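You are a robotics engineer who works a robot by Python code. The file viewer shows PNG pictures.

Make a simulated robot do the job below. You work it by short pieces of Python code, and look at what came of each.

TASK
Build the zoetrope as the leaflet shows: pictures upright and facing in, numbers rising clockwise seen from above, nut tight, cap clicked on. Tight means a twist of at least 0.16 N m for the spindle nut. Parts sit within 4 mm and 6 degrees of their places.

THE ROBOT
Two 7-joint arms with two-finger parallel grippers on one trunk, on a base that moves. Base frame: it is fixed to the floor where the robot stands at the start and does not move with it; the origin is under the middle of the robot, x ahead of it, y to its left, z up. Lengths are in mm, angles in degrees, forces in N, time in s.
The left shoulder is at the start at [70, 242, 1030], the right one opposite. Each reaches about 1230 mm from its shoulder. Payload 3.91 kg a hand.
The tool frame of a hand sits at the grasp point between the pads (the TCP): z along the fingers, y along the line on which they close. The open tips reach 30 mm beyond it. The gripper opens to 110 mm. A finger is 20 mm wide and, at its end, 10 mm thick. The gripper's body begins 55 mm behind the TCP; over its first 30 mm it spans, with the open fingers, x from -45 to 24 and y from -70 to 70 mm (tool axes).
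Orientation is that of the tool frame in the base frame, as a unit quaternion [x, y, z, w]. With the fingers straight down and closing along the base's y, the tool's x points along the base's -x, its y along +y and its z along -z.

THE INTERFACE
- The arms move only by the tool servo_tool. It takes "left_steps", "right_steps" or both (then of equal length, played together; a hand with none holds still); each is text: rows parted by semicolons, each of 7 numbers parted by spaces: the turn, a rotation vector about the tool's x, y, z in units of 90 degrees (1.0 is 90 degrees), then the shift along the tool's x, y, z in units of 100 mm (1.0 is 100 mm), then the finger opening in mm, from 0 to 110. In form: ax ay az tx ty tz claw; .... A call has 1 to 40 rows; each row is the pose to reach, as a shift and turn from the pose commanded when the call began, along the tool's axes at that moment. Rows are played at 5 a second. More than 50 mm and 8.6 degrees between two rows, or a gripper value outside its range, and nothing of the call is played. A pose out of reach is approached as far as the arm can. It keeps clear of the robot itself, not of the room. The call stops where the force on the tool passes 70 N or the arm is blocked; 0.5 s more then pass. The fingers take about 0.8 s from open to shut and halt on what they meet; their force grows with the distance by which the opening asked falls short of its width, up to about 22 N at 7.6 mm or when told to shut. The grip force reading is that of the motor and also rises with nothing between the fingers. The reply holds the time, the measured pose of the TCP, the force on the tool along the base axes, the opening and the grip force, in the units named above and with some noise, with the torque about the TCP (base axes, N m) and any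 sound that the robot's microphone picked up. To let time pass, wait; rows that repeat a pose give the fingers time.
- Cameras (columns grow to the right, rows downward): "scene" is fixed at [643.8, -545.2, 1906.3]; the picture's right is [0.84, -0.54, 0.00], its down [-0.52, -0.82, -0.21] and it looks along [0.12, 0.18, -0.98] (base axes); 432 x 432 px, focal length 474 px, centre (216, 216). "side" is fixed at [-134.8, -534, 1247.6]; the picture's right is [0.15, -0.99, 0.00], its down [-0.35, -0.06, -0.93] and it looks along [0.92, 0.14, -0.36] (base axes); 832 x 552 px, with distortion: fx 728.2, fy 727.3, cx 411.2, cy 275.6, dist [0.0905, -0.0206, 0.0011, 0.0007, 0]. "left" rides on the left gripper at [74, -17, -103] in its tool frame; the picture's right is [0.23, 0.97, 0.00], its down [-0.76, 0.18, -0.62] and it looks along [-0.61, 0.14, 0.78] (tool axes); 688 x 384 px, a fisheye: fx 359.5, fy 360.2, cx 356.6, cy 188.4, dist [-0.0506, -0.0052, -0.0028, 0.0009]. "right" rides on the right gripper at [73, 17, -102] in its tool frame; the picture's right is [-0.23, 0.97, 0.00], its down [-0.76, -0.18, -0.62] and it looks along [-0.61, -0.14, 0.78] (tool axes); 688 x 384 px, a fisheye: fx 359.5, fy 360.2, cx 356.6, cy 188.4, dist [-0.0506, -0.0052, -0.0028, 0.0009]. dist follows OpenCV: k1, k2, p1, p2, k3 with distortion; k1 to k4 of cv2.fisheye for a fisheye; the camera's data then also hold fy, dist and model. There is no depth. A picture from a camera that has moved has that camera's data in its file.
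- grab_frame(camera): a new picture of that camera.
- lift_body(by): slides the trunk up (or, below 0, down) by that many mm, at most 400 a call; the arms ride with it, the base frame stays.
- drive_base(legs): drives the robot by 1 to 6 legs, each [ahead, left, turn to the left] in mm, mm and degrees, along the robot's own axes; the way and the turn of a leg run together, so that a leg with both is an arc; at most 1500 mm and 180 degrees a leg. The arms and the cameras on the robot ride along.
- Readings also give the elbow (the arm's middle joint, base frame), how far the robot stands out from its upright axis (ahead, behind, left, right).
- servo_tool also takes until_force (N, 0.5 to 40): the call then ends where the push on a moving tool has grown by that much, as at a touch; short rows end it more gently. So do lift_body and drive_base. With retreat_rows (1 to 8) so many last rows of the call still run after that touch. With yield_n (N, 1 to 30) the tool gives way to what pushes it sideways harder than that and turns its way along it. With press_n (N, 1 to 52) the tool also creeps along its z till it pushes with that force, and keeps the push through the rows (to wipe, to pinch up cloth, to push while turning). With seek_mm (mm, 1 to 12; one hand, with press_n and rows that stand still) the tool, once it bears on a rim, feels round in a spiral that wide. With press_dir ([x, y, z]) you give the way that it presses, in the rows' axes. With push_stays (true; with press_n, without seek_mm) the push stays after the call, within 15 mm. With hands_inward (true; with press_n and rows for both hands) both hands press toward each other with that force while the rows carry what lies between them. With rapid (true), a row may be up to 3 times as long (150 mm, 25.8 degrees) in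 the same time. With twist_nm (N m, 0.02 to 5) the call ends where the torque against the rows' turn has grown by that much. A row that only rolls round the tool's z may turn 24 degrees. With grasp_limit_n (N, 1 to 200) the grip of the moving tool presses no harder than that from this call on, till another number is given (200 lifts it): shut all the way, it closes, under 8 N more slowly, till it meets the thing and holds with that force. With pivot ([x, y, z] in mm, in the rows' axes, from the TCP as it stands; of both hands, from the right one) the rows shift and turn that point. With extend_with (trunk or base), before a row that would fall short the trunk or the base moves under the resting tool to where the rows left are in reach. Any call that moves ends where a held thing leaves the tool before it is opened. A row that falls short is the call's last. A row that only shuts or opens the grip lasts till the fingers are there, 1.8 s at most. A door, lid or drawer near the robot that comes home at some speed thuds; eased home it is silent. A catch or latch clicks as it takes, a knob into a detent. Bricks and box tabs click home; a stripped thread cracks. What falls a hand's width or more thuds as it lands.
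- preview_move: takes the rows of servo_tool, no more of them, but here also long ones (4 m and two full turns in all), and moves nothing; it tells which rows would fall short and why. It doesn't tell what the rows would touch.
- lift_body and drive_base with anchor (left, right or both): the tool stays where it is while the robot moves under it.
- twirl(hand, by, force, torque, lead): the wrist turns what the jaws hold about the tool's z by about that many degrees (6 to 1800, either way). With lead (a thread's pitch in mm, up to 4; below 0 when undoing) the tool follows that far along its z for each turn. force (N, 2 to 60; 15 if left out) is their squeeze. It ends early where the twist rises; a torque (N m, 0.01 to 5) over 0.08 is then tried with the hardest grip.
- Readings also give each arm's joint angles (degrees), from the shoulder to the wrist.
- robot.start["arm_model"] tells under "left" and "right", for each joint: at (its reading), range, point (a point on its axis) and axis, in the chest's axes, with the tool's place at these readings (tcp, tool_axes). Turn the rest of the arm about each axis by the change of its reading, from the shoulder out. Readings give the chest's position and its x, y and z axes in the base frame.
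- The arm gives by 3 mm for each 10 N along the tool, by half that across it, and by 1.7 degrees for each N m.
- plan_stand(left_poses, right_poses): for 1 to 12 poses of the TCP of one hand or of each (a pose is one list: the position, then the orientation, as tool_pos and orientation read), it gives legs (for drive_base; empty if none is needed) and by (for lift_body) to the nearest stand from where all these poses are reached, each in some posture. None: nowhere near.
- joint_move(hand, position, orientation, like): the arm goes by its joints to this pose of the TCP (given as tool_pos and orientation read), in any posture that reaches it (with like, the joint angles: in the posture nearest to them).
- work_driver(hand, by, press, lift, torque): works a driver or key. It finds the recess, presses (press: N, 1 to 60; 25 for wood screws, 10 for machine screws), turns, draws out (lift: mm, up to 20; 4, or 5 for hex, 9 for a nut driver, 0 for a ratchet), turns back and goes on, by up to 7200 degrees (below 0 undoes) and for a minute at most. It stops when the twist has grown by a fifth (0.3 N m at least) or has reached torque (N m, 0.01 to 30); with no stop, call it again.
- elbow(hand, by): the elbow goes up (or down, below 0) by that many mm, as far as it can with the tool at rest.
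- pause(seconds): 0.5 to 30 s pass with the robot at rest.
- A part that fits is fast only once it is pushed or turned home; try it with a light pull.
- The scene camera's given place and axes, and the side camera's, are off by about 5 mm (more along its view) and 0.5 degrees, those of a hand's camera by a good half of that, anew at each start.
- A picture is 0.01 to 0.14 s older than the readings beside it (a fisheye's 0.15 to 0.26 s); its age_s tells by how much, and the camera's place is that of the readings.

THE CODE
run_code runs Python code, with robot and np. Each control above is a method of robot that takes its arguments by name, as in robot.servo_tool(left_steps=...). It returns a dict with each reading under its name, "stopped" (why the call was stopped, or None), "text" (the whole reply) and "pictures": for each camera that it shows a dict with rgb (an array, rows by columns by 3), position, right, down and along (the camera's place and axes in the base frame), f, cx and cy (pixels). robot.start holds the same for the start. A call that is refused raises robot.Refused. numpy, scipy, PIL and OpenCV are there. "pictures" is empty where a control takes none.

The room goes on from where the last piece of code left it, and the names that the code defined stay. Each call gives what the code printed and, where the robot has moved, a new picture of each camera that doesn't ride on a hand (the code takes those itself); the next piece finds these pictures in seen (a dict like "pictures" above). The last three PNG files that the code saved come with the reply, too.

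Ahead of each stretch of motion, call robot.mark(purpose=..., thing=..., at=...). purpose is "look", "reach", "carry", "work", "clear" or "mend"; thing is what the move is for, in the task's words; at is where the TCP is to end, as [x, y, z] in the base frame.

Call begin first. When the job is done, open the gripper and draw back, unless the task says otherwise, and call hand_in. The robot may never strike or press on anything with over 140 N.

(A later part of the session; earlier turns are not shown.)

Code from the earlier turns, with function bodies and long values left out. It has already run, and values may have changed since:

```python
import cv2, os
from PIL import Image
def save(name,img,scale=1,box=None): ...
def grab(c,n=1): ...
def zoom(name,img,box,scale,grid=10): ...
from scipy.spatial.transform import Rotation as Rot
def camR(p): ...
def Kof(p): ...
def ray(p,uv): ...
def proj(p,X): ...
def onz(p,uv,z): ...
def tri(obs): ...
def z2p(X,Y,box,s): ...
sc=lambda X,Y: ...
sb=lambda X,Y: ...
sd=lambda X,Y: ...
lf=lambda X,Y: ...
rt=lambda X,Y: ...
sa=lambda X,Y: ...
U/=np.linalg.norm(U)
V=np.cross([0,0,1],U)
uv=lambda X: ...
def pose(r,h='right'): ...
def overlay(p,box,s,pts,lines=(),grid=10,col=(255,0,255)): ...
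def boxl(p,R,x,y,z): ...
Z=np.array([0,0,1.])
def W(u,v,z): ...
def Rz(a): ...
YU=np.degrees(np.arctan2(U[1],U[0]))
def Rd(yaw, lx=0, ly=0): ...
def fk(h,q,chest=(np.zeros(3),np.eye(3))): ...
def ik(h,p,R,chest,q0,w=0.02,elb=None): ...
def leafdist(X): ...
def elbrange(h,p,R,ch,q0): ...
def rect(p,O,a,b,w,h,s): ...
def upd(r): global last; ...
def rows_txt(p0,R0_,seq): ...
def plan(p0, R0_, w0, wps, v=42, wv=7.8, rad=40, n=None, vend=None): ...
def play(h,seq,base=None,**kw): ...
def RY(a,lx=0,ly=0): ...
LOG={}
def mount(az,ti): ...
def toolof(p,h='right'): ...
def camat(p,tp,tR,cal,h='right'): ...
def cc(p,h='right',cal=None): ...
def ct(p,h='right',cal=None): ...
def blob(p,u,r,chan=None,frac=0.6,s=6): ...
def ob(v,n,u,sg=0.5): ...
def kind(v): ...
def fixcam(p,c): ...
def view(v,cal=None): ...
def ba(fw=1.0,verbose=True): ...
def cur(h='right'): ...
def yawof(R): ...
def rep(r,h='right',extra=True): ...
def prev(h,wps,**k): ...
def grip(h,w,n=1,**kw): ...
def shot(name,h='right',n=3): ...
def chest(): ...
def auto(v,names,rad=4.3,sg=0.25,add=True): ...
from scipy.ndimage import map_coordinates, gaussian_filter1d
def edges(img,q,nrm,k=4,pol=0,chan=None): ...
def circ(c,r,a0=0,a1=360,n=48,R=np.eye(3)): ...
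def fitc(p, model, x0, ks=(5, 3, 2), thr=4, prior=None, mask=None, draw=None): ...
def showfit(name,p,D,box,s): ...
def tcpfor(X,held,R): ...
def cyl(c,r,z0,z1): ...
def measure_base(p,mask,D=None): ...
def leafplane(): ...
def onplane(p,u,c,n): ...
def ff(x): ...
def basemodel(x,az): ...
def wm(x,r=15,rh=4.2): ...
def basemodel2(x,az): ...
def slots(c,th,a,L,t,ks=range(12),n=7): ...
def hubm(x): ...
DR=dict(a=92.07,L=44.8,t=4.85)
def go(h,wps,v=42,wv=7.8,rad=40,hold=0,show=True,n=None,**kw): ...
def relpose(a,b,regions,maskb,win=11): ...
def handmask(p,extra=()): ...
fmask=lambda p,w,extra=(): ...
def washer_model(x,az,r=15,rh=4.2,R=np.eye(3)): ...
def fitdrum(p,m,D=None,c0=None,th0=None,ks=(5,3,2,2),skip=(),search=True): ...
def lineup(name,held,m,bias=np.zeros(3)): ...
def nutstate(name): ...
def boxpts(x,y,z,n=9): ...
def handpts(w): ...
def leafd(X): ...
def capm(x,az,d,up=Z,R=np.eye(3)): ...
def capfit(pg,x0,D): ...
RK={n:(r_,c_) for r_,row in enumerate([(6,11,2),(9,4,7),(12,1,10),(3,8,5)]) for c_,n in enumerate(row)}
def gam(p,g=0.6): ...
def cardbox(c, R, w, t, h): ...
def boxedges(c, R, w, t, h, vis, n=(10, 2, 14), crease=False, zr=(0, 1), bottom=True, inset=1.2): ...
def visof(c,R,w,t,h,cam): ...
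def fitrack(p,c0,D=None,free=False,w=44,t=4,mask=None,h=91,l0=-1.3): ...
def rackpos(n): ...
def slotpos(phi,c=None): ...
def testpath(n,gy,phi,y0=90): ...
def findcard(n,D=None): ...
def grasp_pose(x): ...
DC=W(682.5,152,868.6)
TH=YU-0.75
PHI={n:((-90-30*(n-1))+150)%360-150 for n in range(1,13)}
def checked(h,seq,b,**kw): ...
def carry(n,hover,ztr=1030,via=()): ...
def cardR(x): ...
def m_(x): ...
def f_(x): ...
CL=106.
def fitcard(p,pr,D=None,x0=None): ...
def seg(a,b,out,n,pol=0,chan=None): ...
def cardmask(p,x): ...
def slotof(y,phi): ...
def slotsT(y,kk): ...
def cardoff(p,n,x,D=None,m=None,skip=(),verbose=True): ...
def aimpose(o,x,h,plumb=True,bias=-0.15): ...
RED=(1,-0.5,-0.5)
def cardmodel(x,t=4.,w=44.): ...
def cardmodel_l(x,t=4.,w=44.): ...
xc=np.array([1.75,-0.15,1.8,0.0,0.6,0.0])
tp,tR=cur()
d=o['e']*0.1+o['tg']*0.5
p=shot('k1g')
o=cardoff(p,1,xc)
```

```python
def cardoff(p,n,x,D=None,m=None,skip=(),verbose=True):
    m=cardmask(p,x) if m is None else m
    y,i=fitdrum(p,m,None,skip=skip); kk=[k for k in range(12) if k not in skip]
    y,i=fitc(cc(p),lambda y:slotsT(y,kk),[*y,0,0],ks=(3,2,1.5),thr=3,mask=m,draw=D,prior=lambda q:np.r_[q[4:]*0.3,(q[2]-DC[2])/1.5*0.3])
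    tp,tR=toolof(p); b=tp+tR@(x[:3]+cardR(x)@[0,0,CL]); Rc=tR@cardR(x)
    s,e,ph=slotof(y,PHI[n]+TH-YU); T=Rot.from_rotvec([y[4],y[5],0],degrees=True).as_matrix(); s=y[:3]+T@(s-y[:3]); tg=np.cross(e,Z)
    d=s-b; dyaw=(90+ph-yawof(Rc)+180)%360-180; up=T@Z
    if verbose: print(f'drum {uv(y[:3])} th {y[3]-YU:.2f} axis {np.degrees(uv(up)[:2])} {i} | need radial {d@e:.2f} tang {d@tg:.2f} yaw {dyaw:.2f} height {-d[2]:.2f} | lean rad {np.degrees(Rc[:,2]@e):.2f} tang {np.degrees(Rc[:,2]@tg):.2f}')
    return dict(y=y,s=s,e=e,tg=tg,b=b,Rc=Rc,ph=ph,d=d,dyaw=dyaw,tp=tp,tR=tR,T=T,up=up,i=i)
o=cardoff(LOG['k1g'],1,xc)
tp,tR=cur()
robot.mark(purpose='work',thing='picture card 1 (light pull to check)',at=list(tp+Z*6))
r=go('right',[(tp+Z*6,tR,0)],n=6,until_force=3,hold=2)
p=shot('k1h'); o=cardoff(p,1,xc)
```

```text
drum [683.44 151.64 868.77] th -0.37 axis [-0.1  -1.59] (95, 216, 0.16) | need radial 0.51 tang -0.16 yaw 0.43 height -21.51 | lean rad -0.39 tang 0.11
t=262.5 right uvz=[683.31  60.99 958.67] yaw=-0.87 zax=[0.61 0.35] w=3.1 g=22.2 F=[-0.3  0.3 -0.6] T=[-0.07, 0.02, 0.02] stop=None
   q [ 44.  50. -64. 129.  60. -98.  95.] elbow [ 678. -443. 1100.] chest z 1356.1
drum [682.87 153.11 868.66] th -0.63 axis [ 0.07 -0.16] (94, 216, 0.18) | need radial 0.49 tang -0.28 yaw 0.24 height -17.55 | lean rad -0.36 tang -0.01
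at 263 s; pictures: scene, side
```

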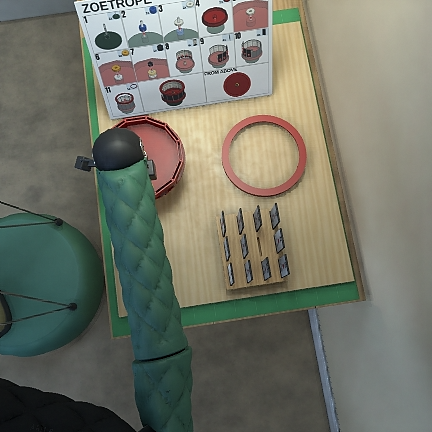

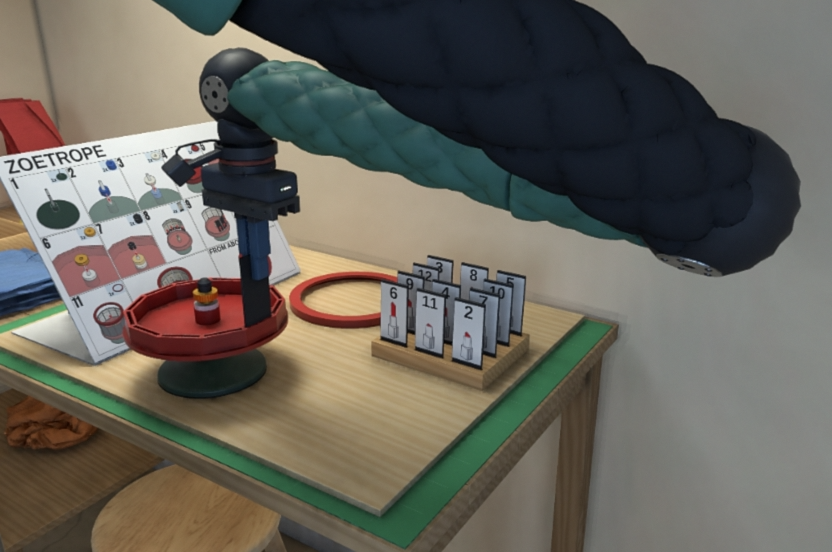

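```python
tp,tR=cur()
robot.mark(purpose='carry',thing='picture card 1 into its slot',at=list(tp-Z*4.3))
r=go('right',[(tp-Z*4.5,tR,0)],n=3,until_force=4)
robot.mark(purpose='clear',thing='picture card 1',at=list(tp+Z*40))
r=grip('right',22)
def fitcard(p,z0,D=None,g_=1.0,x0=None):
    pt=ct(gam(p,g_)); full=lambda q:np.array([q[0],-0.16,q[1],0,q[2],0])
    def mod(q):
        x=full(q); L=CL; R=cardR(x); P=lambda a,b,c:x[:3]+R@np.array([a,b,c],float); X,Y,Zz=R.T; h=22; k=2
        return [seg(P(h-0.4,-k+0.07,4),P(h-0.4,-k+0.07,30),-Y,10,1), seg(P(h-0.6,k-0.07,7),P(h-0.6,k-0.07,30),Y,10,1), seg(P(h,-0.5,L-0.2),P(h,0.9,L-0.2),Zz,6,1,RED)]
    # near top edge: the strongest step along the middle of the near face, traced in a window
    if x0 is None: x0=0.
    xs=np.arange(x0-4,x0+4.01,0.05); prof=0
    for yy in(-1.1,-0.55,0,0.55):
        a=proj(pt,np.c_[22+xs,0*xs+yy,0*xs+z0]); prof=prof+map_coordinates(pt['rgb'].astype(float).mean(2),[a[:,1],a[:,0]],order=1)/4
    gr=gaussian_filter1d(prof,4,order=1)*20; j=np.argmax(np.abs(gr[8:-8]))+8; tan_top=(pt['position'][0]-(22+xs[j]))/(z0-pt['position'][2])
    # lower end
    xs2=np.arange(xs[j]-5,xs[j]+5.01,0.05); prof=0
    for yy in(-0.7,0,0.7):
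        a=proj(pt,np.c_[22+xs2,0*xs2+yy,0*xs2+z0+CL]); v=np.stack([map_coordinates(pt['rgb'][...,c].astype(float),[a[:,1],a[:,0]],order=1) for c in range(3)],1); prof=prof+(v[:,0]-v[:,1:].mean(1))/3
    lo=np.median(prof[:25]); above=np.where(prof>lo+14)[0]; j0=above[0] if len(above) else 100
    hi=prof[j0:j0+30].max(); j2=np.where(prof>(lo+hi)/2)[0][0]
    tl=np.degrees((xs2[j2]-xs[j])/CL)
    return full([xs[j],z0,tl]),(round(gr[j],1),round(lo),round(hi))
for nm in ('k1c','k1d','k1e'):
    for g_ in (0.6,1.0,2.0):
        x,i=fitcard(LOG[nm],1.8,g_=g_,x0=1.5); print(nm,g_,x,i,'bottom',x[:3]+cardR(x)@[0,0,CL])
p=shot('k1i'); zoom('a.png',gam(p)['rgb'],(290,0,430,200),4)
```

```text
t=263.4 right uvz=[685.89  58.32 953.65] yaw=-0.79 zax=[0.51 0.32] w=3.1 g=21.9 F=[0.1 0.1 0.7] T=[0.01, 0.0, 0.0] stop=None
   q [ 44.  50. -64. 129.  60. -97.  94.] elbow [ 675. -446. 1100.] chest z 1356.1
t=264.2 right uvz=[685.48  58.51 953.62] yaw=-0.79 zax=[0.47 0.27] w=22.4 g=0.1 F=[ 0.4  1.  -0.1] T=[-0.03, 0.01, 0.0] stop=None
k1c 0.6 [ 1.65 -0.16  1.8   0.    0.49  0.  ] (np.float64(28.5), 9, 67) bottom [  2.55  -0.16 107.8 ]
k1c 1.0 [ 5.05 -0.16  1.8   0.   -1.27  0.  ] (np.float64(25.6), 3, 75) bottom [  2.7   -0.16 107.77]
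k1c 2.0 [ 5.1  -0.16  1.8   0.   -1.08  0.  ] (np.float64(20.4), 1, 79) bottom [  3.1   -0.16 107.78]
k1d 0.6 [ 5.05 -0.16  1.8   0.   -1.03  0.  ] (np.float64(24.6), 0, 70) bottom [  3.15  -0.16 107.78]
k1d 1.0 [ 5.05 -0.16  1.8   0.   -0.97  0.  ] (np.float64(27.6), 0, 54) bottom [  3.25  -0.16 107.78]
k1d 2.0 [ 5.1  -0.16  1.8   0.   -0.22  0.  ] (np.float64(23.4), 0, 72) bottom [  4.7   -0.16 107.8 ]
k1e 0.6 [ 1.6  -0.16  1.8   0.    0.84  0.  ] (np.float64(25.0), 6, 65) bottom [  3.15  -0.16 107.79]
k1e 1.0 [ 5.05 -0.16  1.8   0.   -0.97  0.  ] (np.float64(26.6), 1, 70) bottom [  3.25  -0.16 107.78]
k1e 2.0 [ 5.1  -0.16  1.8   0.   -0.76  0.  ] (np.float64(22.7), 0, 74) bottom [  3.7   -0.16 107.79]
at 264 s; pictures: scene, side, a.png
```

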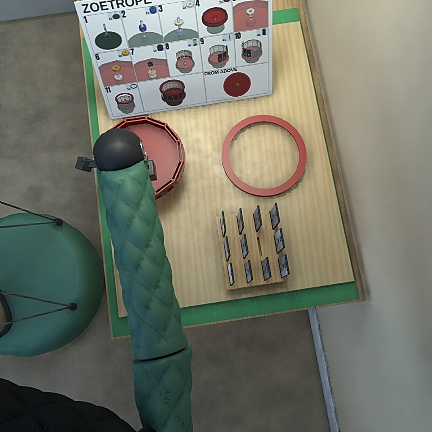

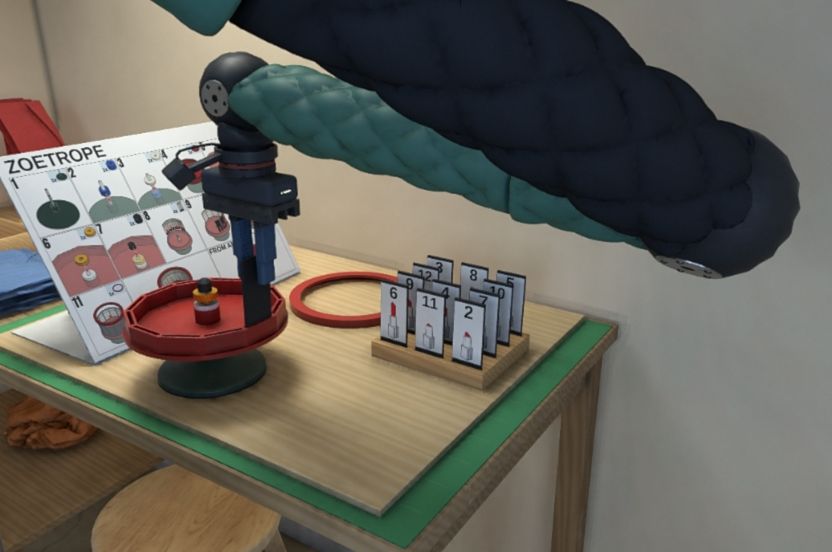

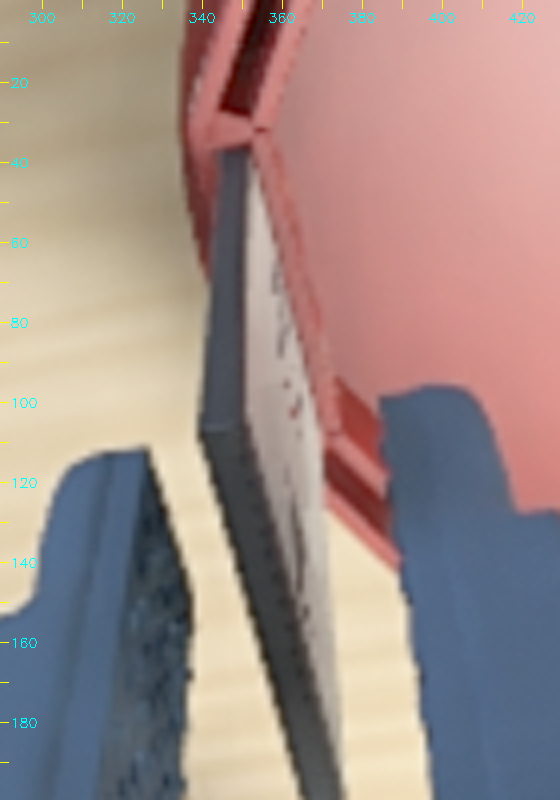

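```python
IN={1:True}   # cards standing in the drum
def frameT(y): return Rot.from_rotvec([y[4],y[5],0],degrees=True).as_matrix()
def slotframe(y,n):
    a=np.radians(y[3]+PHI[n]); T=frameT(y); e=T@np.array([np.cos(a),np.sin(a),0]); up=T@Z
    return y[:3]+e*DR['a'],e,np.cross(e,up),up
def drummodel(y,cam,occ,ai=None):
    M=[]; ai=ai or DR['ai']; L,t=DR['L'],DR['t']
    for n in range(1,13):
        o,e,s,up=slotframe(y,n); inside=cam[n]
        if inside: M.append(seg(y[:3]+e*ai-s*19,y[:3]+e*ai+s*19,e,7,1,(1,0,0)))
        if n in occ:
            if inside: M.append(seg(o-e*t/2-s*18,o-e*t/2+s*18,-e,5,1,RED))
        else:
            for sg in(-1,1):
                M.append(seg(o+sg*e*t/2-s*(L/2-4),o+sg*e*t/2+s*(L/2-4),sg*e,7,1,(1,0,0)))
                M.append(seg(o+sg*s*L/2-e*0.6,o+sg*s*L/2+e*0.6,sg*s,3,1,(1,0,0)))
    return M
def standpts(y,n,g=1.5,h0=0):
    o,e,s,up=slotframe(y,n); return np.array([o+s*a*(22+g)+e*b*(2+g+3.5*c)+up*(h0+c*(85-h0)) for a in(-1,1) for b in(-1,1) for c in(0,1)])
def fitdrum2(p,m,y0,occ,D=None,ks=(5,3,2,1.5),ai_free=False):
    pw=cc(p); cam={n:(slotframe(y0,n)[0]-pw['position'])@slotframe(y0,n)[1]>25 for n in range(1,13)}
    m=m.copy()
    for n in occ:   # what a standing card hides
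        q=proj(pw,standpts(y0,n,1.0,14 if cam[n] else 0))
        if cam[n]: continue
        cv2.fillConvexPoly(m,cv2.convexHull(q.round().astype(np.int32)),0)
    pri=lambda q:np.r_[(q[4:6]-y0[4:6])*0.25,(q[2]-DC[2])/1.5*0.3]
    if ai_free: return fitc(pw,lambda y:drummodel(y,cam,occ,y[6]),[*y0,DR['ai']],ks=ks,thr=3,mask=m,draw=D,prior=pri)
    y,i=fitc(pw,lambda q:drummodel(np.r_[q[:2],y0[2],q[2],y0[4:6]],cam,occ),[y0[0],y0[1],y0[3]],ks=ks[:2],thr=4,mask=m)
    return fitc(pw,lambda y:drummodel(y,cam,occ),np.r_[y[:2],y0[2],y[2],y0[4:6]],ks=ks[1:],thr=3,mask=m,draw=D,prior=pri)
DR['ai']=87.1
for nm,occ in (('k1c',()),('k1d',()),('k1e',()),('k1g',())):
    p=LOG[nm]; o=cardoff(p,1,xc,verbose=False); D=[]
    y,i=fitdrum2(p,cardmask(p,xc),o['y'],occ,D,ks=(3,2,1.5),ai_free=True); print(nm,y-np.r_[o['y'],0],i)
DR['ai']=y[6]
p=LOG['k1i']; D=[]; y,i=fitdrum2(p,fmask(p,22),np.r_[DC,TH,0,0],(1,),D); print(uv(y[:3]),y[3]-YU,np.degrees(uv(frameT(y)@Z)[:2]),i); YD=y
showfit('a.png',p,D,(320,0,640,220),4.5)
```

```text
k1c [-0.04  0.01  0.13 -0.01 -0.01  0.09 86.7 ] (139, 296, 0.14)
k1d [-0.02  0.    0.06 -0.   -0.03  0.03 86.73] (142, 296, 0.16)
k1e [-0.04  0.01  0.11 -0.01 -0.02  0.07 86.73] (143, 296, 0.12)
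k1g [-0.02 -0.    0.02  0.    0.02  0.01 86.69] (142, 296, 0.14)
[684.39 150.63 868.  ] -0.7767198832411282 [0.11 0.14] (133, 276, 0.14)
at 264 s; pictures: a.png
```

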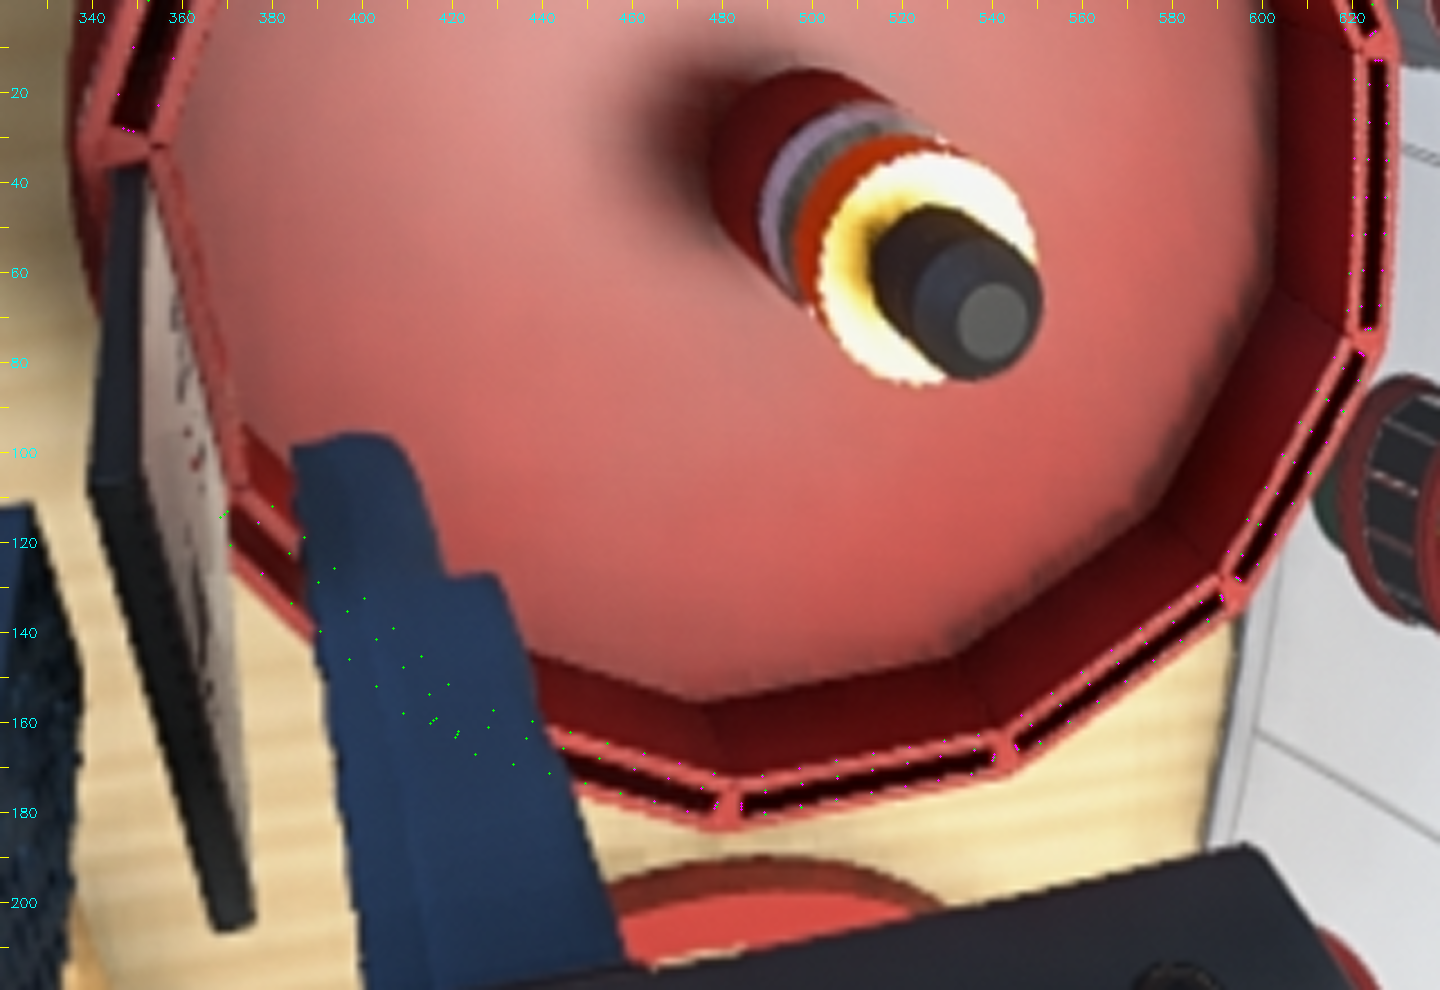

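```python
def rackpos(n): r_,c_=RK[n]; return W(848.0+40.3*r_,-87.5+58*(1-c_)-0.3*(r_-2),884)
def findcard(n,D=None):
    p=shot(f'k{n}a'); m=fmask(p,22)
    x,i=fitrack(gam(p),rackpos(n),D,mask=m,l0=-1.7,w=43.2,h=93)
    print('card',n,'top vs plan',uv(x[:3]-rackpos(n)),'yaw,lean',x[3:],i)
    return x,i
def grasp_pose(x):
    R=RY(90+x[3],x[4],0); b=x[:3]+R[:,2]*95
    return np.r_[b[:2],x[2]+1.8]+U*0.7, RY(90-0.3)
def cardend(p,z0,xg,span=4.5):
    pt=ct(p); xs=np.arange(xg-span,xg+span+0.01,0.05); v=0
    for yy in(-0.8,-0.15,0.5):
        a=proj(pt,np.c_[22+xs,0*xs+yy,0*xs+z0+CL]); v=v+np.stack([map_coordinates(pt['rgb'][...,c].astype(float),[a[:,1],a[:,0]],order=1) for c in range(3)],1)/3
    c0=np.median(v[:15],0); d=np.linalg.norm(v-c0,axis=1); ab=np.where(d>24)[0]
    if not len(ab): return None,None
    j0=ab[0]; jm=j0+np.argmax(d[j0:j0+22]); j=np.where(d>d[jm]/2)[0][0]; bright=v[jm].sum()>c0.sum()
    return xs[j]+(0.2 if bright else -0.25),(np.round(c0),np.round(v[jm]))
for nm in ('k1c','k1d','k1e'): print(nm,cardend(LOG[nm],1.8,2.5))
RACK=set(range(2,13))
def obstacles(skip=None):
    O=[]
    for k in IN:
        o,e,s,up=slotframe(YD,k); O+=[o+s*a+up*c for a in np.linspace(-22,22,7) for c in np.linspace(0,84,10)]
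    O+=[DC+[a,b,36] for a in(-9,9) for b in(-9,9)]+[DC+[a,b,18] for a in(-15,15) for b in(-15,15)]
    for k in RACK:
        if k!=skip: O+=[rackpos(k)+V*a for a in np.linspace(-22,22,7)]
    return np.array(O)
from scipy.spatial import cKDTree
HC=np.array([[a,0,c] for a in np.linspace(-22,22,7) for c in np.linspace(2,108,12)])
def clearance(seq,O,pts=HC):
    T=cKDTree(O); best=1e9
    for (p1,R1,_),(p2,R2,_) in zip(seq[:-1],seq[1:]):
        for s in(0,0.33,0.67): best=min(best,T.query(((1-s)*(pts@R1.T+p1)+s*(pts@R2.T+p2)))[0].min())
    return best
def yawpath(pts,y0,y1,w):
    # waypoints with the yaw spread evenly along the way
    L=np.r_[0,np.cumsum([np.linalg.norm(a-c) for a,c in zip(pts[1:],pts[:-1])])]; wps=[(pts[0],RY(y0),w)]
    for j in range(1,len(pts)):
        for s in(0.5,1): l=L[j-1]+(L[j]-L[j-1])*s; wps.append((pts[j-1]+(pts[j]-pts[j-1])*s,RY(y0+(y1-y0)*l/L[-1]),w))
    return wps
CY={'yaw':90+PHI[1]-0.8}
def fetch(n):
    b=cur(); tp,tR=b; g=rackpos(n)
    robot.mark(purpose='reach',thing=f'picture card {n}',at=list(g+Z*2))
    wps=yawpath([np.r_[tp[:2],1012],np.r_[g[:2],1000]],CY['yaw'],89.7,22)+[(g+Z*48,RY(89.7),22)]
    wps[0]=(wps[0][0],tR,22)
    seq=plan(tp,tR,22,wps,rad=22); seq+=[seq[-1]]
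    r=checked('right',seq,b); rep(r,extra=False); D=[]
    x,i=findcard(n,D); pic=showfit(None,gam(LOG[f'k{n}a']),D,(320,0,400,160),4)
    if i[0]<28 or i[2]>0.45 or np.linalg.norm(x[:3]-g)>5: Image.fromarray(pic).save('a.png'); raise RuntimeError('card not as expected')
    g,R=grasp_pose(x)
    r=go('right',[(g+Z*30,R,22),(g,R,22)],v=18,rad=10,show=False); za=cur()[0][2]
    r=grip('right',0); RACK.discard(n)
    if not 2<r['right_width']<5: raise RuntimeError('grip width')
    z0=(1.8+((za+cur()[0][2])/2-884))/2; p=shot(f'k{n}b')
    return z0,pic
def carry(n,z0,out=8,tang=4,h=16):
    b=cur(); tp,tR=b; s,e,tg,up=slotframe(YD,n); s=s-YD[:3]+DC; ph=YD[3]-YU+PHI[n]
    R=RY(90+ph); ax=(up+Z)/2; ax/=np.linalg.norm(ax); R=Rot.from_rotvec(np.cross(Z,ax)).as_matrix()@R
    tip=s+e*out+tg*tang+up*h; t=tip-R@[0.8,0,z0+CL]
    pre=[(tp+Z*d,tR,0) for d in(2,7,16,32,58,90)]; O=obstacles(n)
    for ztr in (1018,1030,1045,1060,1078,1090):
        wps=yawpath([np.r_[tp[:2],ztr+6],np.r_[t[:2],ztr]],yawof(tR),90+ph,0); wps[0]=(wps[0][0],tR,0); wps[-1]=(wps[-1][0],R,0); wps.append((t,R,0))
        seq=plan(pre[-1][0],tR,0,wps,rad=25); c=clearance([q for q in seq if q[0][2]>1005],O)
        if c>=11: break
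    seq=pre+seq+[seq[-1]]*2; print('transit',ztr,'clearance',round(c,1),'rows',len(seq))
    robot.mark(purpose='carry',thing=f'picture card {n} into its slot',at=list(s-Z*22-R@[0,0,z0+CL]))
    r=checked('right',seq,b); rep(r); CY['yaw']=90+ph
def measure(n,name,x,y0,D=None,ks=(5,3,2,1.5)):
    p=shot(name); y,i=fitdrum2(p,cardmask(p,x),y0,tuple(IN),D,ks=ks)
    tp,tR=toolof(p); b=tp+tR@(x[:3]+cardR(x)@[0,0,CL]); Rc=tR@cardR(x); s,e,tg,up=slotframe(y,n); d=s-b
    dyaw=np.degrees(np.arcsin(np.cross(Rc[:,0],tg)@up))
    print(f'{name}: drum {uv(y[:3])} th {y[3]-YU:.2f} axis {np.degrees(uv(up)[:2])} {i} | need rad {d@e:.2f} tang {d@tg:.2f} yaw {dyaw:.2f} h {-d@up:.2f} | lean rad {np.degrees(Rc[:,2]@e):.2f} tang {np.degrees(Rc[:,2]@tg):.2f}')
    return dict(y=y,s=s,e=e,tg=tg,up=up,b=b,Rc=Rc,d=d,dyaw=dyaw,tp=tp,tR=tR,i=i,h=-d@up,rad=d@e,tan=d@tg,p=p)
def lookA(n,z0):
    p=shot(f'k{n}c'); xb,inf=cardend(p,z0,0.8); print('card end',xb,inf,'z0',round(z0,2))
    x=np.array([xb,-0.16,z0,0,0,0]); D=[]
    th,_=fitdrum(p,cardmask(p,x),None,c0=DC,th0=YD[3],skip=[(PHI[k]//30)%12 for k in IN]) if len(IN)<6 else (np.r_[DC,YD[3]],0)
    o=measure(n,f'k{n}c',x,np.r_[th[:2],DC[2],th[3],YD[4:6]],D)
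    D.append((proj(ct(p),[[xb+22,yy,z0+CL] for yy in(-2,0,2)]),np.zeros((0,2))))
    return x,o,showfit(None,o['p'],D,(310,0,630,200),3.2)
z0,pic=fetch(2); carry(2,z0); x,o,pic2=lookA(2,z0)
Image.fromarray(np.hstack([pic,pic2])).save('a.png')
zoom('b.png',gam(o['p'])['rgb'],(325,10,395,110),8)
```

```text
k1c (np.float64(3.2000000000000046), (array([42., 38., 41.]), array([143.,  69.,  66.])))
k1d (np.float64(2.650000000000004), (array([45., 41., 44.]), array([63., 13., 11.])))
k1e (np.float64(3.550000000000005), (array([45., 41., 44.]), array([132.,  64.,  61.])))
t=268.8 right uvz=[ 847.29 -144.2   931.53] yaw=90.03 zax=[0.3  0.34] w=22.4 g=0.1 F=[0.6 0.1 0.6] T=[0.0, -0.03, -0.03] stop=None
card 2 top vs plan [ 0.29 -1.35 -0.35] yaw,lean [-0.5  -1.62] (40, 40, 0.11)
t=271.7 right uvz=[ 845.75 -145.34  886.69] yaw=89.42 zax=[-0.06 -0.38] w=3.1 g=22.0 F=[-0.5 -1.1  0.7] T=[0.03, 0.02, 0.03] stop=None
transit 1018 clearance 12.4 rows 27
t=278.0 right uvz=[628.3   67.48 995.12] yaw=-30.57 zax=[-0.12  0.07] w=3.1 g=22.2 F=[ 0.4 -0.5 -0.5] T=[0.0, -0.01, 0.02] stop=None
   q [  46.   48.  -66.  135.   63. -102.  132.] elbow [ 691. -427. 1101.] chest z 1355.8
card end 1.1499999999999833 (array([43., 39., 40.]), array([112.,  98.,  79.])) z0 2.52
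k2c: drum [683.17 151.11 868.92] th -0.70 axis [0.   0.08] (172, 281, 0.17) | need rad -8.05 tang -5.88 yaw -0.13 h 17.57 | lean rad -0.07 tang 0.18
at 278 s; pictures: scene, side, a.png, b.png
```

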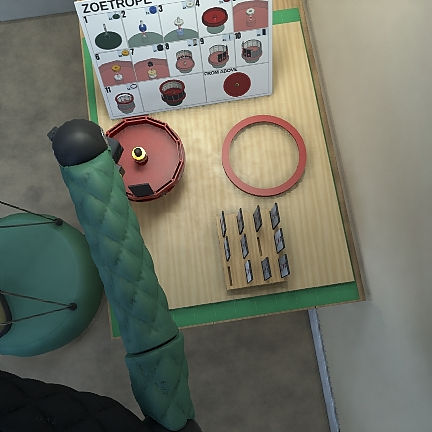

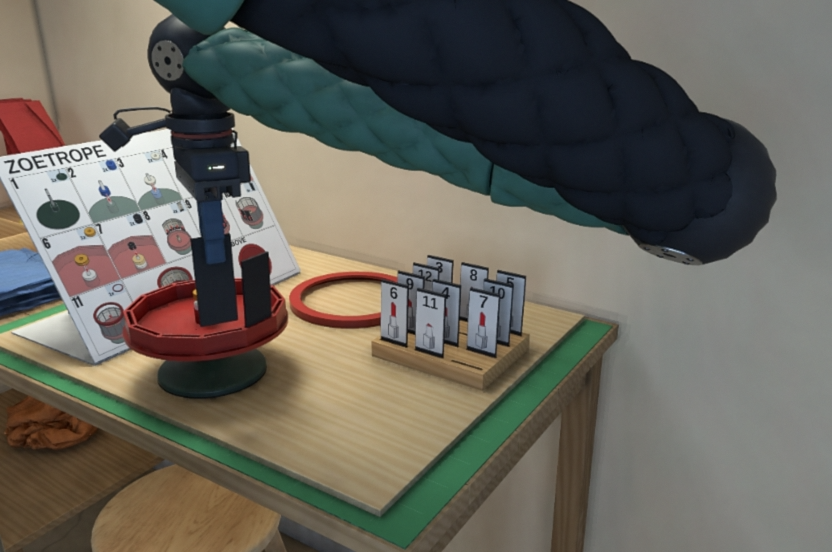

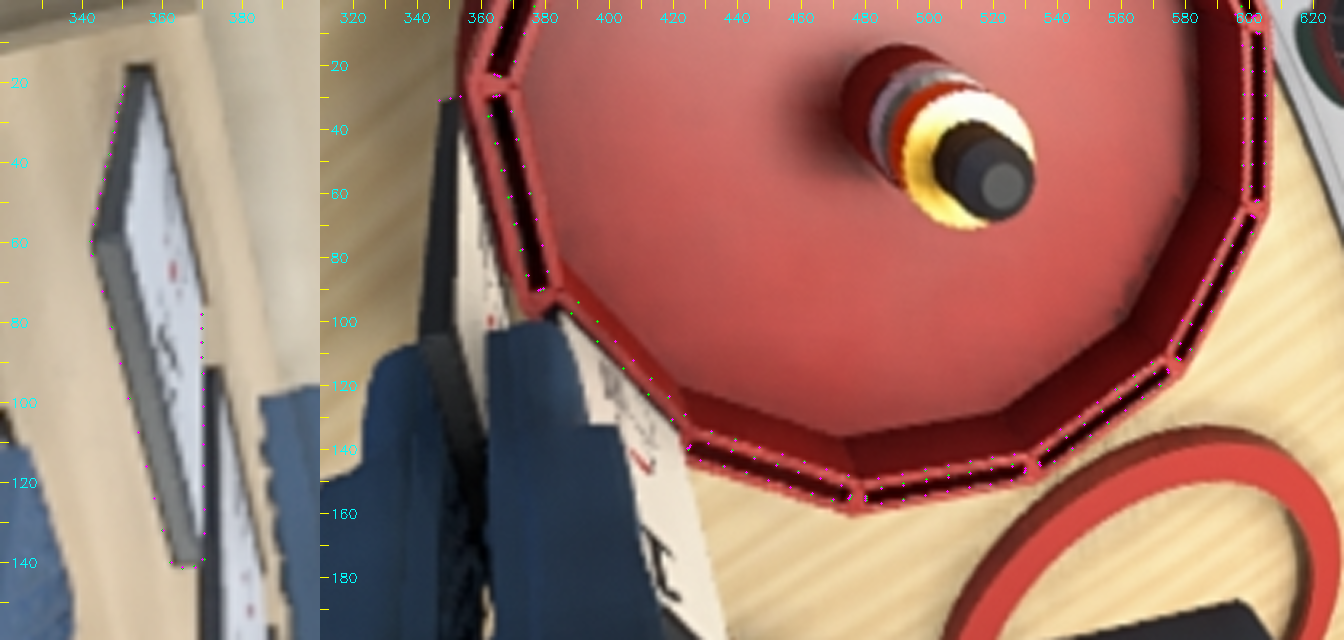

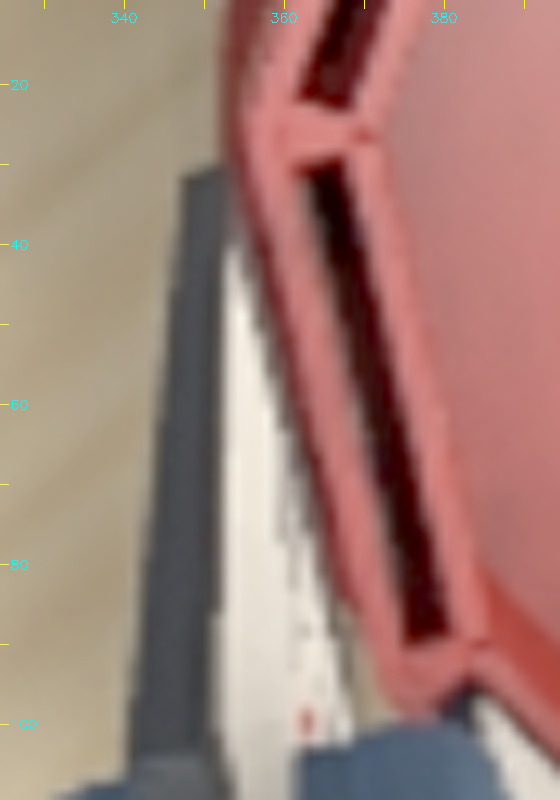

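```python
def place(n,x,o,tol=0.5):
    global YD
    # to 3.5 mm over the slot
    R=Rot.from_rotvec(o['up']*o['dyaw'],degrees=True).as_matrix()@o['tR']
    rel=np.cross(-o['Rc'][:,2],o['up'])
    if np.degrees(np.linalg.norm(rel))>1.2: R=Rot.from_rotvec(rel*0.7).as_matrix()@R
    t=o['s']+o['up']*3.5+o['e']*0.3+o['tg']*0.2-R@(x[:3]+[0,0,CL])
    go('right',[(t,R,0)],v=8,hold=1,show=False)
    o=measure(n,f'k{n}d',x,o['y'])
    for j in range(3):
        if max(abs(o['rad']),abs(o['tan']))<tol or o['h']<1.2: break
        go('right',[(o['tp']+o['e']*o['rad']+o['tg']*o['tan']-o['up']*min(0.8,o['h']-1.5),o['tR'],0)],n=2,hold=1,show=False)
        o=measure(n,f'k{n}e',x,o['y'],ks=(3,2,2,1.5))
    oB=o
    dn=o['Rc'][:,2]; a=o['tp']+o['e']*o['rad']+o['tg']*o['tan']
    seq=[(a+dn*d,o['tR'],0) for d in [0.3]+[q for q in(1.5,3,4.5,6,8,10.5,14,18,22) if q<o['h']+19]+[o['h']+20,o['h']+21.2]]
    r=play('right',seq+[seq[-1]],base=(o['tp'],o['tR']),until_force=6); rep(r,extra=False)
    o=measure(n,f'k{n}f',x,o['y'])
    pic=np.hstack([zoom(None,gam(oB['p'])['rgb'],(330,10,390,110),6.4),zoom(None,gam(o['p'])['rgb'],(330,10,390,110),6.4)])
    if o['h']<-19: release(n,o)
    else: print('NOT HOME')
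    return o,pic
def release(n,o):
    global YD
    robot.mark(purpose='clear',thing=f'picture card {n}',at=list(o['tp']+Z*55))
    grip('right',22); IN[n]=True; p=shot(f'k{n}g')
    y,i=fitdrum2(p,fmask(p,22),o['y'],tuple(IN)); print('after: drum',uv(y[:3]),round(y[3]-YU,2),np.degrees(uv(frameT(y)@Z)[:2]),i); YD=np.r_[DC,y[3:]]
_ce=cardend
def cardend(p,z0,xg,span=4.5):
    xb,inf=_ce(p,z0,xg,span)
    return (xb-(0.25 if inf[1].sum()>inf[0].sum() else -0.25),inf) if xb is not None else (None,None)
x[0]=0.9; o=measure(2,'k2c',x,o['y'])
o,pic=place(2,x,o); Image.fromarray(pic).save('a.png')
```

```text
k2c: drum [683.17 151.11 868.91] th -0.70 axis [-0.    0.08] (172, 281, 0.17) | need rad -8.04 tang -5.63 yaw -0.13 h 17.57 | lean rad -0.06 tang 0.18
k2d: drum [684.2  151.23 867.94] th -0.71 axis [ 0.07 -0.04] (140, 281, 0.16) | need rad -0.90 tang 0.17 yaw -0.12 h 3.33 | lean rad -0.09 tang 0.07
k2e: drum [682.38 150.84 869.28] th -0.86 axis [-0.04 -0.05] (138, 281, 0.14) | need rad 0.91 tang 0.57 yaw -0.09 h 1.99 | lean rad -0.03 tang 0.07
k2e: drum [682.76 151.98 867.67] th -0.81 axis [ 0.06 -0.09] (139, 281, 0.17) | need rad -0.47 tang 0.19 yaw -0.14 h 2.32 | lean rad -0.06 tang 0.09
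t=283.7 right uvz=[638.28  72.9  954.79] yaw=-30.73 zax=[-0.1   0.02] w=3.1 g=22.1 F=[-0.7  0.   0.2] T=[-0.07, 0.05, -0.02] stop=None
k2f: drum [684.41 151.96 868.06] th -0.71 axis [-0.41 -0.67] (143, 281, 0.17) | need rad 0.03 tang -0.36 yaw 0.02 h -20.53 | lean rad 0.81 tang 0.11
t=284.6 right uvz=[638.09  72.31 954.71] yaw=-30.73 zax=[-0.13 -0.04] w=22.4 g=0.1 F=[-0.3  0.3  0.2] T=[-0.03, -0.03, 0.04] stop=None
after: drum [684.59 151.94 867.84] -0.98 [-0.06 -0.12] (134, 261, 0.16)
at 285 s; pictures: scene, side, a.png
```

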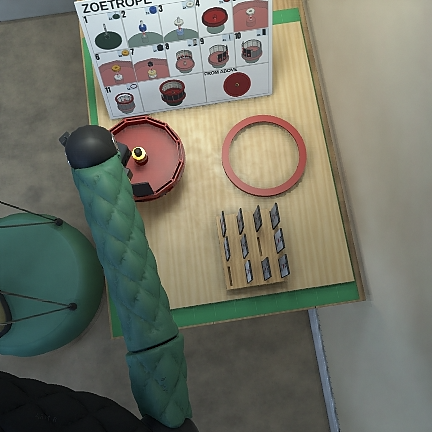

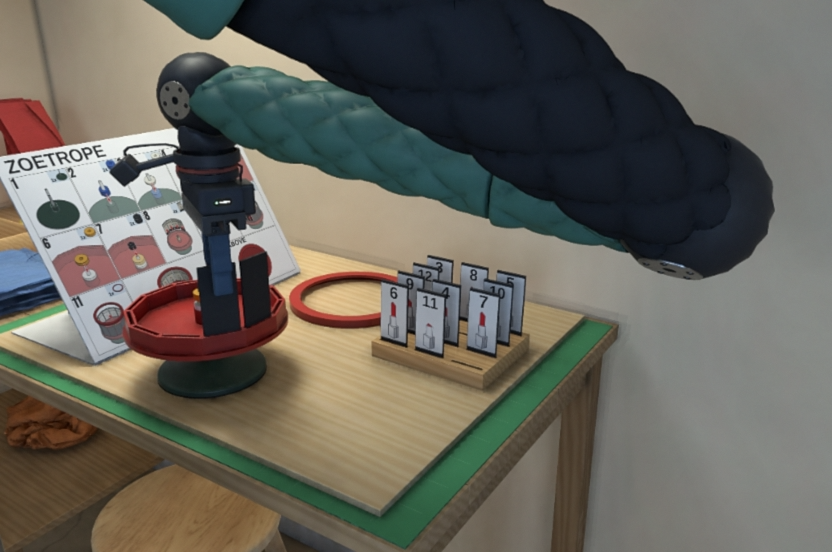

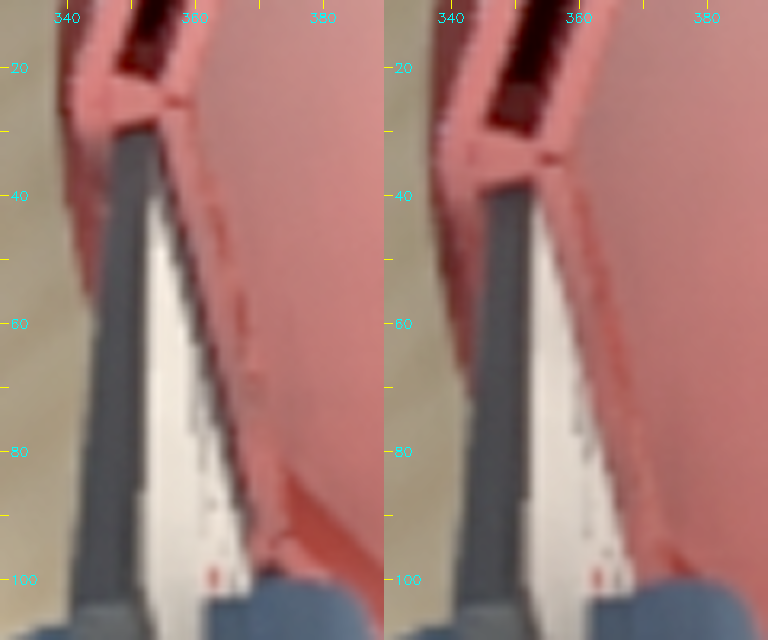

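```python
import inspect
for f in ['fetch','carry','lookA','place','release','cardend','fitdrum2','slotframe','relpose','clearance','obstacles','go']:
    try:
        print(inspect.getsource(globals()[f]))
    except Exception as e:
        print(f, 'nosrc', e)
p=grab('scene',1); 
print(type(p))
```

```text
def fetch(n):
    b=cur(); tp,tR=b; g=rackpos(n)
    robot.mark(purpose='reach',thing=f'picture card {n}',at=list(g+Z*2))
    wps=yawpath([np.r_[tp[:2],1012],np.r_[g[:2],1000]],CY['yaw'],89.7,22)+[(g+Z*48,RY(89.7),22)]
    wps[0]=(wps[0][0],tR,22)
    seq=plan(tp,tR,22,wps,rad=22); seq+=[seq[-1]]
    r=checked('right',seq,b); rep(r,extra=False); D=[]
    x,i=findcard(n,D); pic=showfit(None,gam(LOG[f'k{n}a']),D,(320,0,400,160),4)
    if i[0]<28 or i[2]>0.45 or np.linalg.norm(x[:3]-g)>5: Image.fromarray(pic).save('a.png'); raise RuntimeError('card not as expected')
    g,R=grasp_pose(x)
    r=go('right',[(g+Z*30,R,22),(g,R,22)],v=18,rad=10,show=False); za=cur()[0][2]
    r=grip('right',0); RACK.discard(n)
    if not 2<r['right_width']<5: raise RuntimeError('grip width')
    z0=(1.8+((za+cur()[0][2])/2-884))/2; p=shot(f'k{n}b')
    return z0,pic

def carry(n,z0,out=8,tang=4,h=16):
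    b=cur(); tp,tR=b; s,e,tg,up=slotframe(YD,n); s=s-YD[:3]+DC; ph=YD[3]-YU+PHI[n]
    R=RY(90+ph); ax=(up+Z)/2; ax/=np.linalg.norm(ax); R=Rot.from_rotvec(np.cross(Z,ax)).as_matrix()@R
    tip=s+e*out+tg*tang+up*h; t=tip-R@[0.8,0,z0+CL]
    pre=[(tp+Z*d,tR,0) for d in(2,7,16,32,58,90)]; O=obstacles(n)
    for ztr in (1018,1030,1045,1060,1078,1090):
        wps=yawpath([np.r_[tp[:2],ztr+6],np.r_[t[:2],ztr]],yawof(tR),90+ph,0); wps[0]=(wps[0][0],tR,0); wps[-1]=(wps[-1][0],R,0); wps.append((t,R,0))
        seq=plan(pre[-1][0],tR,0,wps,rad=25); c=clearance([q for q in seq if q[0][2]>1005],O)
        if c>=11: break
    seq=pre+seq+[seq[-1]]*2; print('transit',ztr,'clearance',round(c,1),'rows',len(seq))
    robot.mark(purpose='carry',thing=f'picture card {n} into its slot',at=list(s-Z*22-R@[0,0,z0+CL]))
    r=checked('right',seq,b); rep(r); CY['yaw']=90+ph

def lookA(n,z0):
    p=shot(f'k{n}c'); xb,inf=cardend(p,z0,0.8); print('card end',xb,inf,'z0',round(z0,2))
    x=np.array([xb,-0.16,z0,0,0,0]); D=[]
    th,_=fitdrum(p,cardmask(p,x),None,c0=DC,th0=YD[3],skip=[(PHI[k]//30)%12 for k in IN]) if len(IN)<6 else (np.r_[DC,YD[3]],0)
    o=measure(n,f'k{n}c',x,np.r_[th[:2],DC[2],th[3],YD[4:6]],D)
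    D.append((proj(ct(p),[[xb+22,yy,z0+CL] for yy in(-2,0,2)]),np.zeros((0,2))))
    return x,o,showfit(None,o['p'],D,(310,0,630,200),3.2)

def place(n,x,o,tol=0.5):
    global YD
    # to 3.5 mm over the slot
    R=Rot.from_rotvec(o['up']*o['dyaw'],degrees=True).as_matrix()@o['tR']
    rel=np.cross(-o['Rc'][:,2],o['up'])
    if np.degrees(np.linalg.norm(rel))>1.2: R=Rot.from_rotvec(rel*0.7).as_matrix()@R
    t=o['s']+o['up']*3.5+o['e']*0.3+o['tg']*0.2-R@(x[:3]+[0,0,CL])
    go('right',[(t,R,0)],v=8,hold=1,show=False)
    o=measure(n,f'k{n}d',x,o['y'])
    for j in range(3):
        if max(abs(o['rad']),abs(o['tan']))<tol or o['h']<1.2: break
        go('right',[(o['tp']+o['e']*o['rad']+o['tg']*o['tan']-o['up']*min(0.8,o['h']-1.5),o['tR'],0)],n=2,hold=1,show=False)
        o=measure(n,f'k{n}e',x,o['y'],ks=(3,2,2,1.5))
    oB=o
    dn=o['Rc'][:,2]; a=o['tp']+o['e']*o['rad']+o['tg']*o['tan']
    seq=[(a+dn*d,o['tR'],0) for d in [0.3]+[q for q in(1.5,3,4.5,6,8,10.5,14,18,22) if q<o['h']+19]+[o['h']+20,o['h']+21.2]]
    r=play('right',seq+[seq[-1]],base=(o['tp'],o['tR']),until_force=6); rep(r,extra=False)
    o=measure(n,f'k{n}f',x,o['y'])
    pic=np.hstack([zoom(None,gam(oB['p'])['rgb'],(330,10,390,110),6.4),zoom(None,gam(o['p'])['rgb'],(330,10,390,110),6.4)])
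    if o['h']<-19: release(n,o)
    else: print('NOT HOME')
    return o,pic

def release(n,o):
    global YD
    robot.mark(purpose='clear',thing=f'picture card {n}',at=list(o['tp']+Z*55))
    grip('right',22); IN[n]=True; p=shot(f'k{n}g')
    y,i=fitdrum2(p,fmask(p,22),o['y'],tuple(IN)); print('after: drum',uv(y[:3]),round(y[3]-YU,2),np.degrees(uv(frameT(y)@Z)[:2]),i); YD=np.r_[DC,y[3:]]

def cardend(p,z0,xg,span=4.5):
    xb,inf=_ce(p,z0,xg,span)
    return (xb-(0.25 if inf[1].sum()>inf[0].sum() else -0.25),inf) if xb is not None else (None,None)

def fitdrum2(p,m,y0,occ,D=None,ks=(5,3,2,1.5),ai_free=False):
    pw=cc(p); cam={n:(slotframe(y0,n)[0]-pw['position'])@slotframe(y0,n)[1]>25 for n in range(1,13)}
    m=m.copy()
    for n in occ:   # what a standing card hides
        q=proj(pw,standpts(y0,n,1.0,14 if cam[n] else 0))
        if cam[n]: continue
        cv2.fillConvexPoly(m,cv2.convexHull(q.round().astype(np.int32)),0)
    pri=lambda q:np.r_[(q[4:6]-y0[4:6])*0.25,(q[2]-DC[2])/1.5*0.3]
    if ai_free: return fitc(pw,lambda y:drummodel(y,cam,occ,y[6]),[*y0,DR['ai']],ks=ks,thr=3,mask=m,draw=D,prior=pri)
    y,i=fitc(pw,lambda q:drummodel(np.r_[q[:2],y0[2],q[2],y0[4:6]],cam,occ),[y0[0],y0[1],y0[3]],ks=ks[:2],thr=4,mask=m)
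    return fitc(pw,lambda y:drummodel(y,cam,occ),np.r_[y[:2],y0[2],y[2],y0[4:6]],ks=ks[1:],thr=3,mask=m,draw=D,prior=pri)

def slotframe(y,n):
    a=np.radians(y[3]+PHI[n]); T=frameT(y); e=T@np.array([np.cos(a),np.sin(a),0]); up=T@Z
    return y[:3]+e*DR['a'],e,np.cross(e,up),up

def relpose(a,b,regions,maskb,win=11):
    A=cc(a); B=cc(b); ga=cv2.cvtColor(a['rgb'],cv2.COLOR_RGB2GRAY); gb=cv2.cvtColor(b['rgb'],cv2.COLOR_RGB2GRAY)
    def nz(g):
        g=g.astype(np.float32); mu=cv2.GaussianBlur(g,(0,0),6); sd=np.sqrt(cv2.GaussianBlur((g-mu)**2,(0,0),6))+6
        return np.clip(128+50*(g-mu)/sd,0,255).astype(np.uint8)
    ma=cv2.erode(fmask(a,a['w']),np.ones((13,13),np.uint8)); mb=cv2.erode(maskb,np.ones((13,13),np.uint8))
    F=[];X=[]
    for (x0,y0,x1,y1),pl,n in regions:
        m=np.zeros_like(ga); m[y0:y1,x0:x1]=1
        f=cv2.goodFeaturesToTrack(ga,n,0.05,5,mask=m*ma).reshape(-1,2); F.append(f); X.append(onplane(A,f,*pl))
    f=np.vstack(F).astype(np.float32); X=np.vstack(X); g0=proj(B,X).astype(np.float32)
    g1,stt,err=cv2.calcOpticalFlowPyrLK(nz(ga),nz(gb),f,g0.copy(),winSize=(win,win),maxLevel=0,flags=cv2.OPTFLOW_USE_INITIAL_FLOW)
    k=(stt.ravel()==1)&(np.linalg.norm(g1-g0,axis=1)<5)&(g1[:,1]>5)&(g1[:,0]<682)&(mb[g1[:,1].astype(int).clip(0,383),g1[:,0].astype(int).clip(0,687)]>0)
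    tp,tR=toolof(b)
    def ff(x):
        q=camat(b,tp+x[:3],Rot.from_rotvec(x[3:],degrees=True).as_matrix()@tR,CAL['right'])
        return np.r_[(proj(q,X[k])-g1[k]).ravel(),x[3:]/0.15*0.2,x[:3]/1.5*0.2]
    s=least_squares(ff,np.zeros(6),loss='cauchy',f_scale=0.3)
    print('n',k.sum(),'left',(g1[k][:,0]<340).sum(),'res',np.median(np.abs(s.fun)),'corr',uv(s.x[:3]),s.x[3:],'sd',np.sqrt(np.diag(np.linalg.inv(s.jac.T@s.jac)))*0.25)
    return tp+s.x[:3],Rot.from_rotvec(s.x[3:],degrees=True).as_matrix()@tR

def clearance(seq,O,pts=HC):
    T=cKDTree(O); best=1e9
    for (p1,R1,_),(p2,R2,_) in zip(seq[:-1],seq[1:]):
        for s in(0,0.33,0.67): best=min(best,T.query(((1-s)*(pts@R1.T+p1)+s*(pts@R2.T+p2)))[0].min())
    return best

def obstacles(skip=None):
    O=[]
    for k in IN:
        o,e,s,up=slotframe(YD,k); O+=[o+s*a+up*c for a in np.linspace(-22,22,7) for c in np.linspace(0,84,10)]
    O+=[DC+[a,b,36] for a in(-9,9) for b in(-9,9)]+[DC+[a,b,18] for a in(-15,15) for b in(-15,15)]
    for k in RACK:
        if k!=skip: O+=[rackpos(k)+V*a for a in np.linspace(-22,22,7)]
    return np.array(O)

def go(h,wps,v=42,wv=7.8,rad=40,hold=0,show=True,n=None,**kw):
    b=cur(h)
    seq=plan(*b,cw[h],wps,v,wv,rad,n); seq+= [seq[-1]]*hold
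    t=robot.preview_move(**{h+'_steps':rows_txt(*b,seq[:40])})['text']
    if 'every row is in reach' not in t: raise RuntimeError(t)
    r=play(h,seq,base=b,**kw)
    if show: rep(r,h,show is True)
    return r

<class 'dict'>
at 285 s; pictures: none, as the robot has not moved
```

```python
z0,pic=fetch(3); Image.fromarray(pic).save('a.png')
carry(3,z0); x,o,pic2=lookA(3,z0); Image.fromarray(pic2).save('b.png')
Image.fromarray(gam(o['p'])['rgb']).save('c.png')
```

```text
t=289.8 right uvz=[968.9  -30.31 932.25] yaw=89.38 zax=[0.04 0.34] w=22.4 g=0.0 F=[ 0.4 -0.2  0.5] T=[0.01, -0.02, -0.01] stop=None
card 3 top vs plan [ 1.19  0.4  -0.15] yaw,lean [-0.75 -1.58] (38, 40, 0.17)
t=291.8 right uvz=[966.72 -29.69 884.41] yaw=89.98 zax=[-0.27 -0.24] w=3.3 g=22.2 F=[-0.  -0.2  1.1] T=[0.02, 0.02, 0.03] stop=None
transit 1090 clearance 11.8 rows 35
t=299.5 right uvz=[592.3  105.79 991.03] yaw=-61.25 zax=[0.3  0.14] w=3.6 g=21.7 F=[-0.7  0.8 -0.6] T=[-0.03, 0.01, 0.0] stop=None
   q [  50.   43.  -72.  136.   61. -102.  170.] elbow [ 712. -378. 1099.] chest z 1357.9
card end 1.549999999999981 (array([50., 47., 48.]), array([104.,  89.,  73.])) z0 1.22
k3c: drum [682.66 149.91 866.92] th -0.99 axis [-0.24 -0.11] (156, 266, 0.17) | need rad -7.81 tang -6.74 yaw 0.26 h 17.36 | lean rad -0.06 tang -0.00
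at 300 s; pictures: scene, side, a.png, b.png, c.png
```

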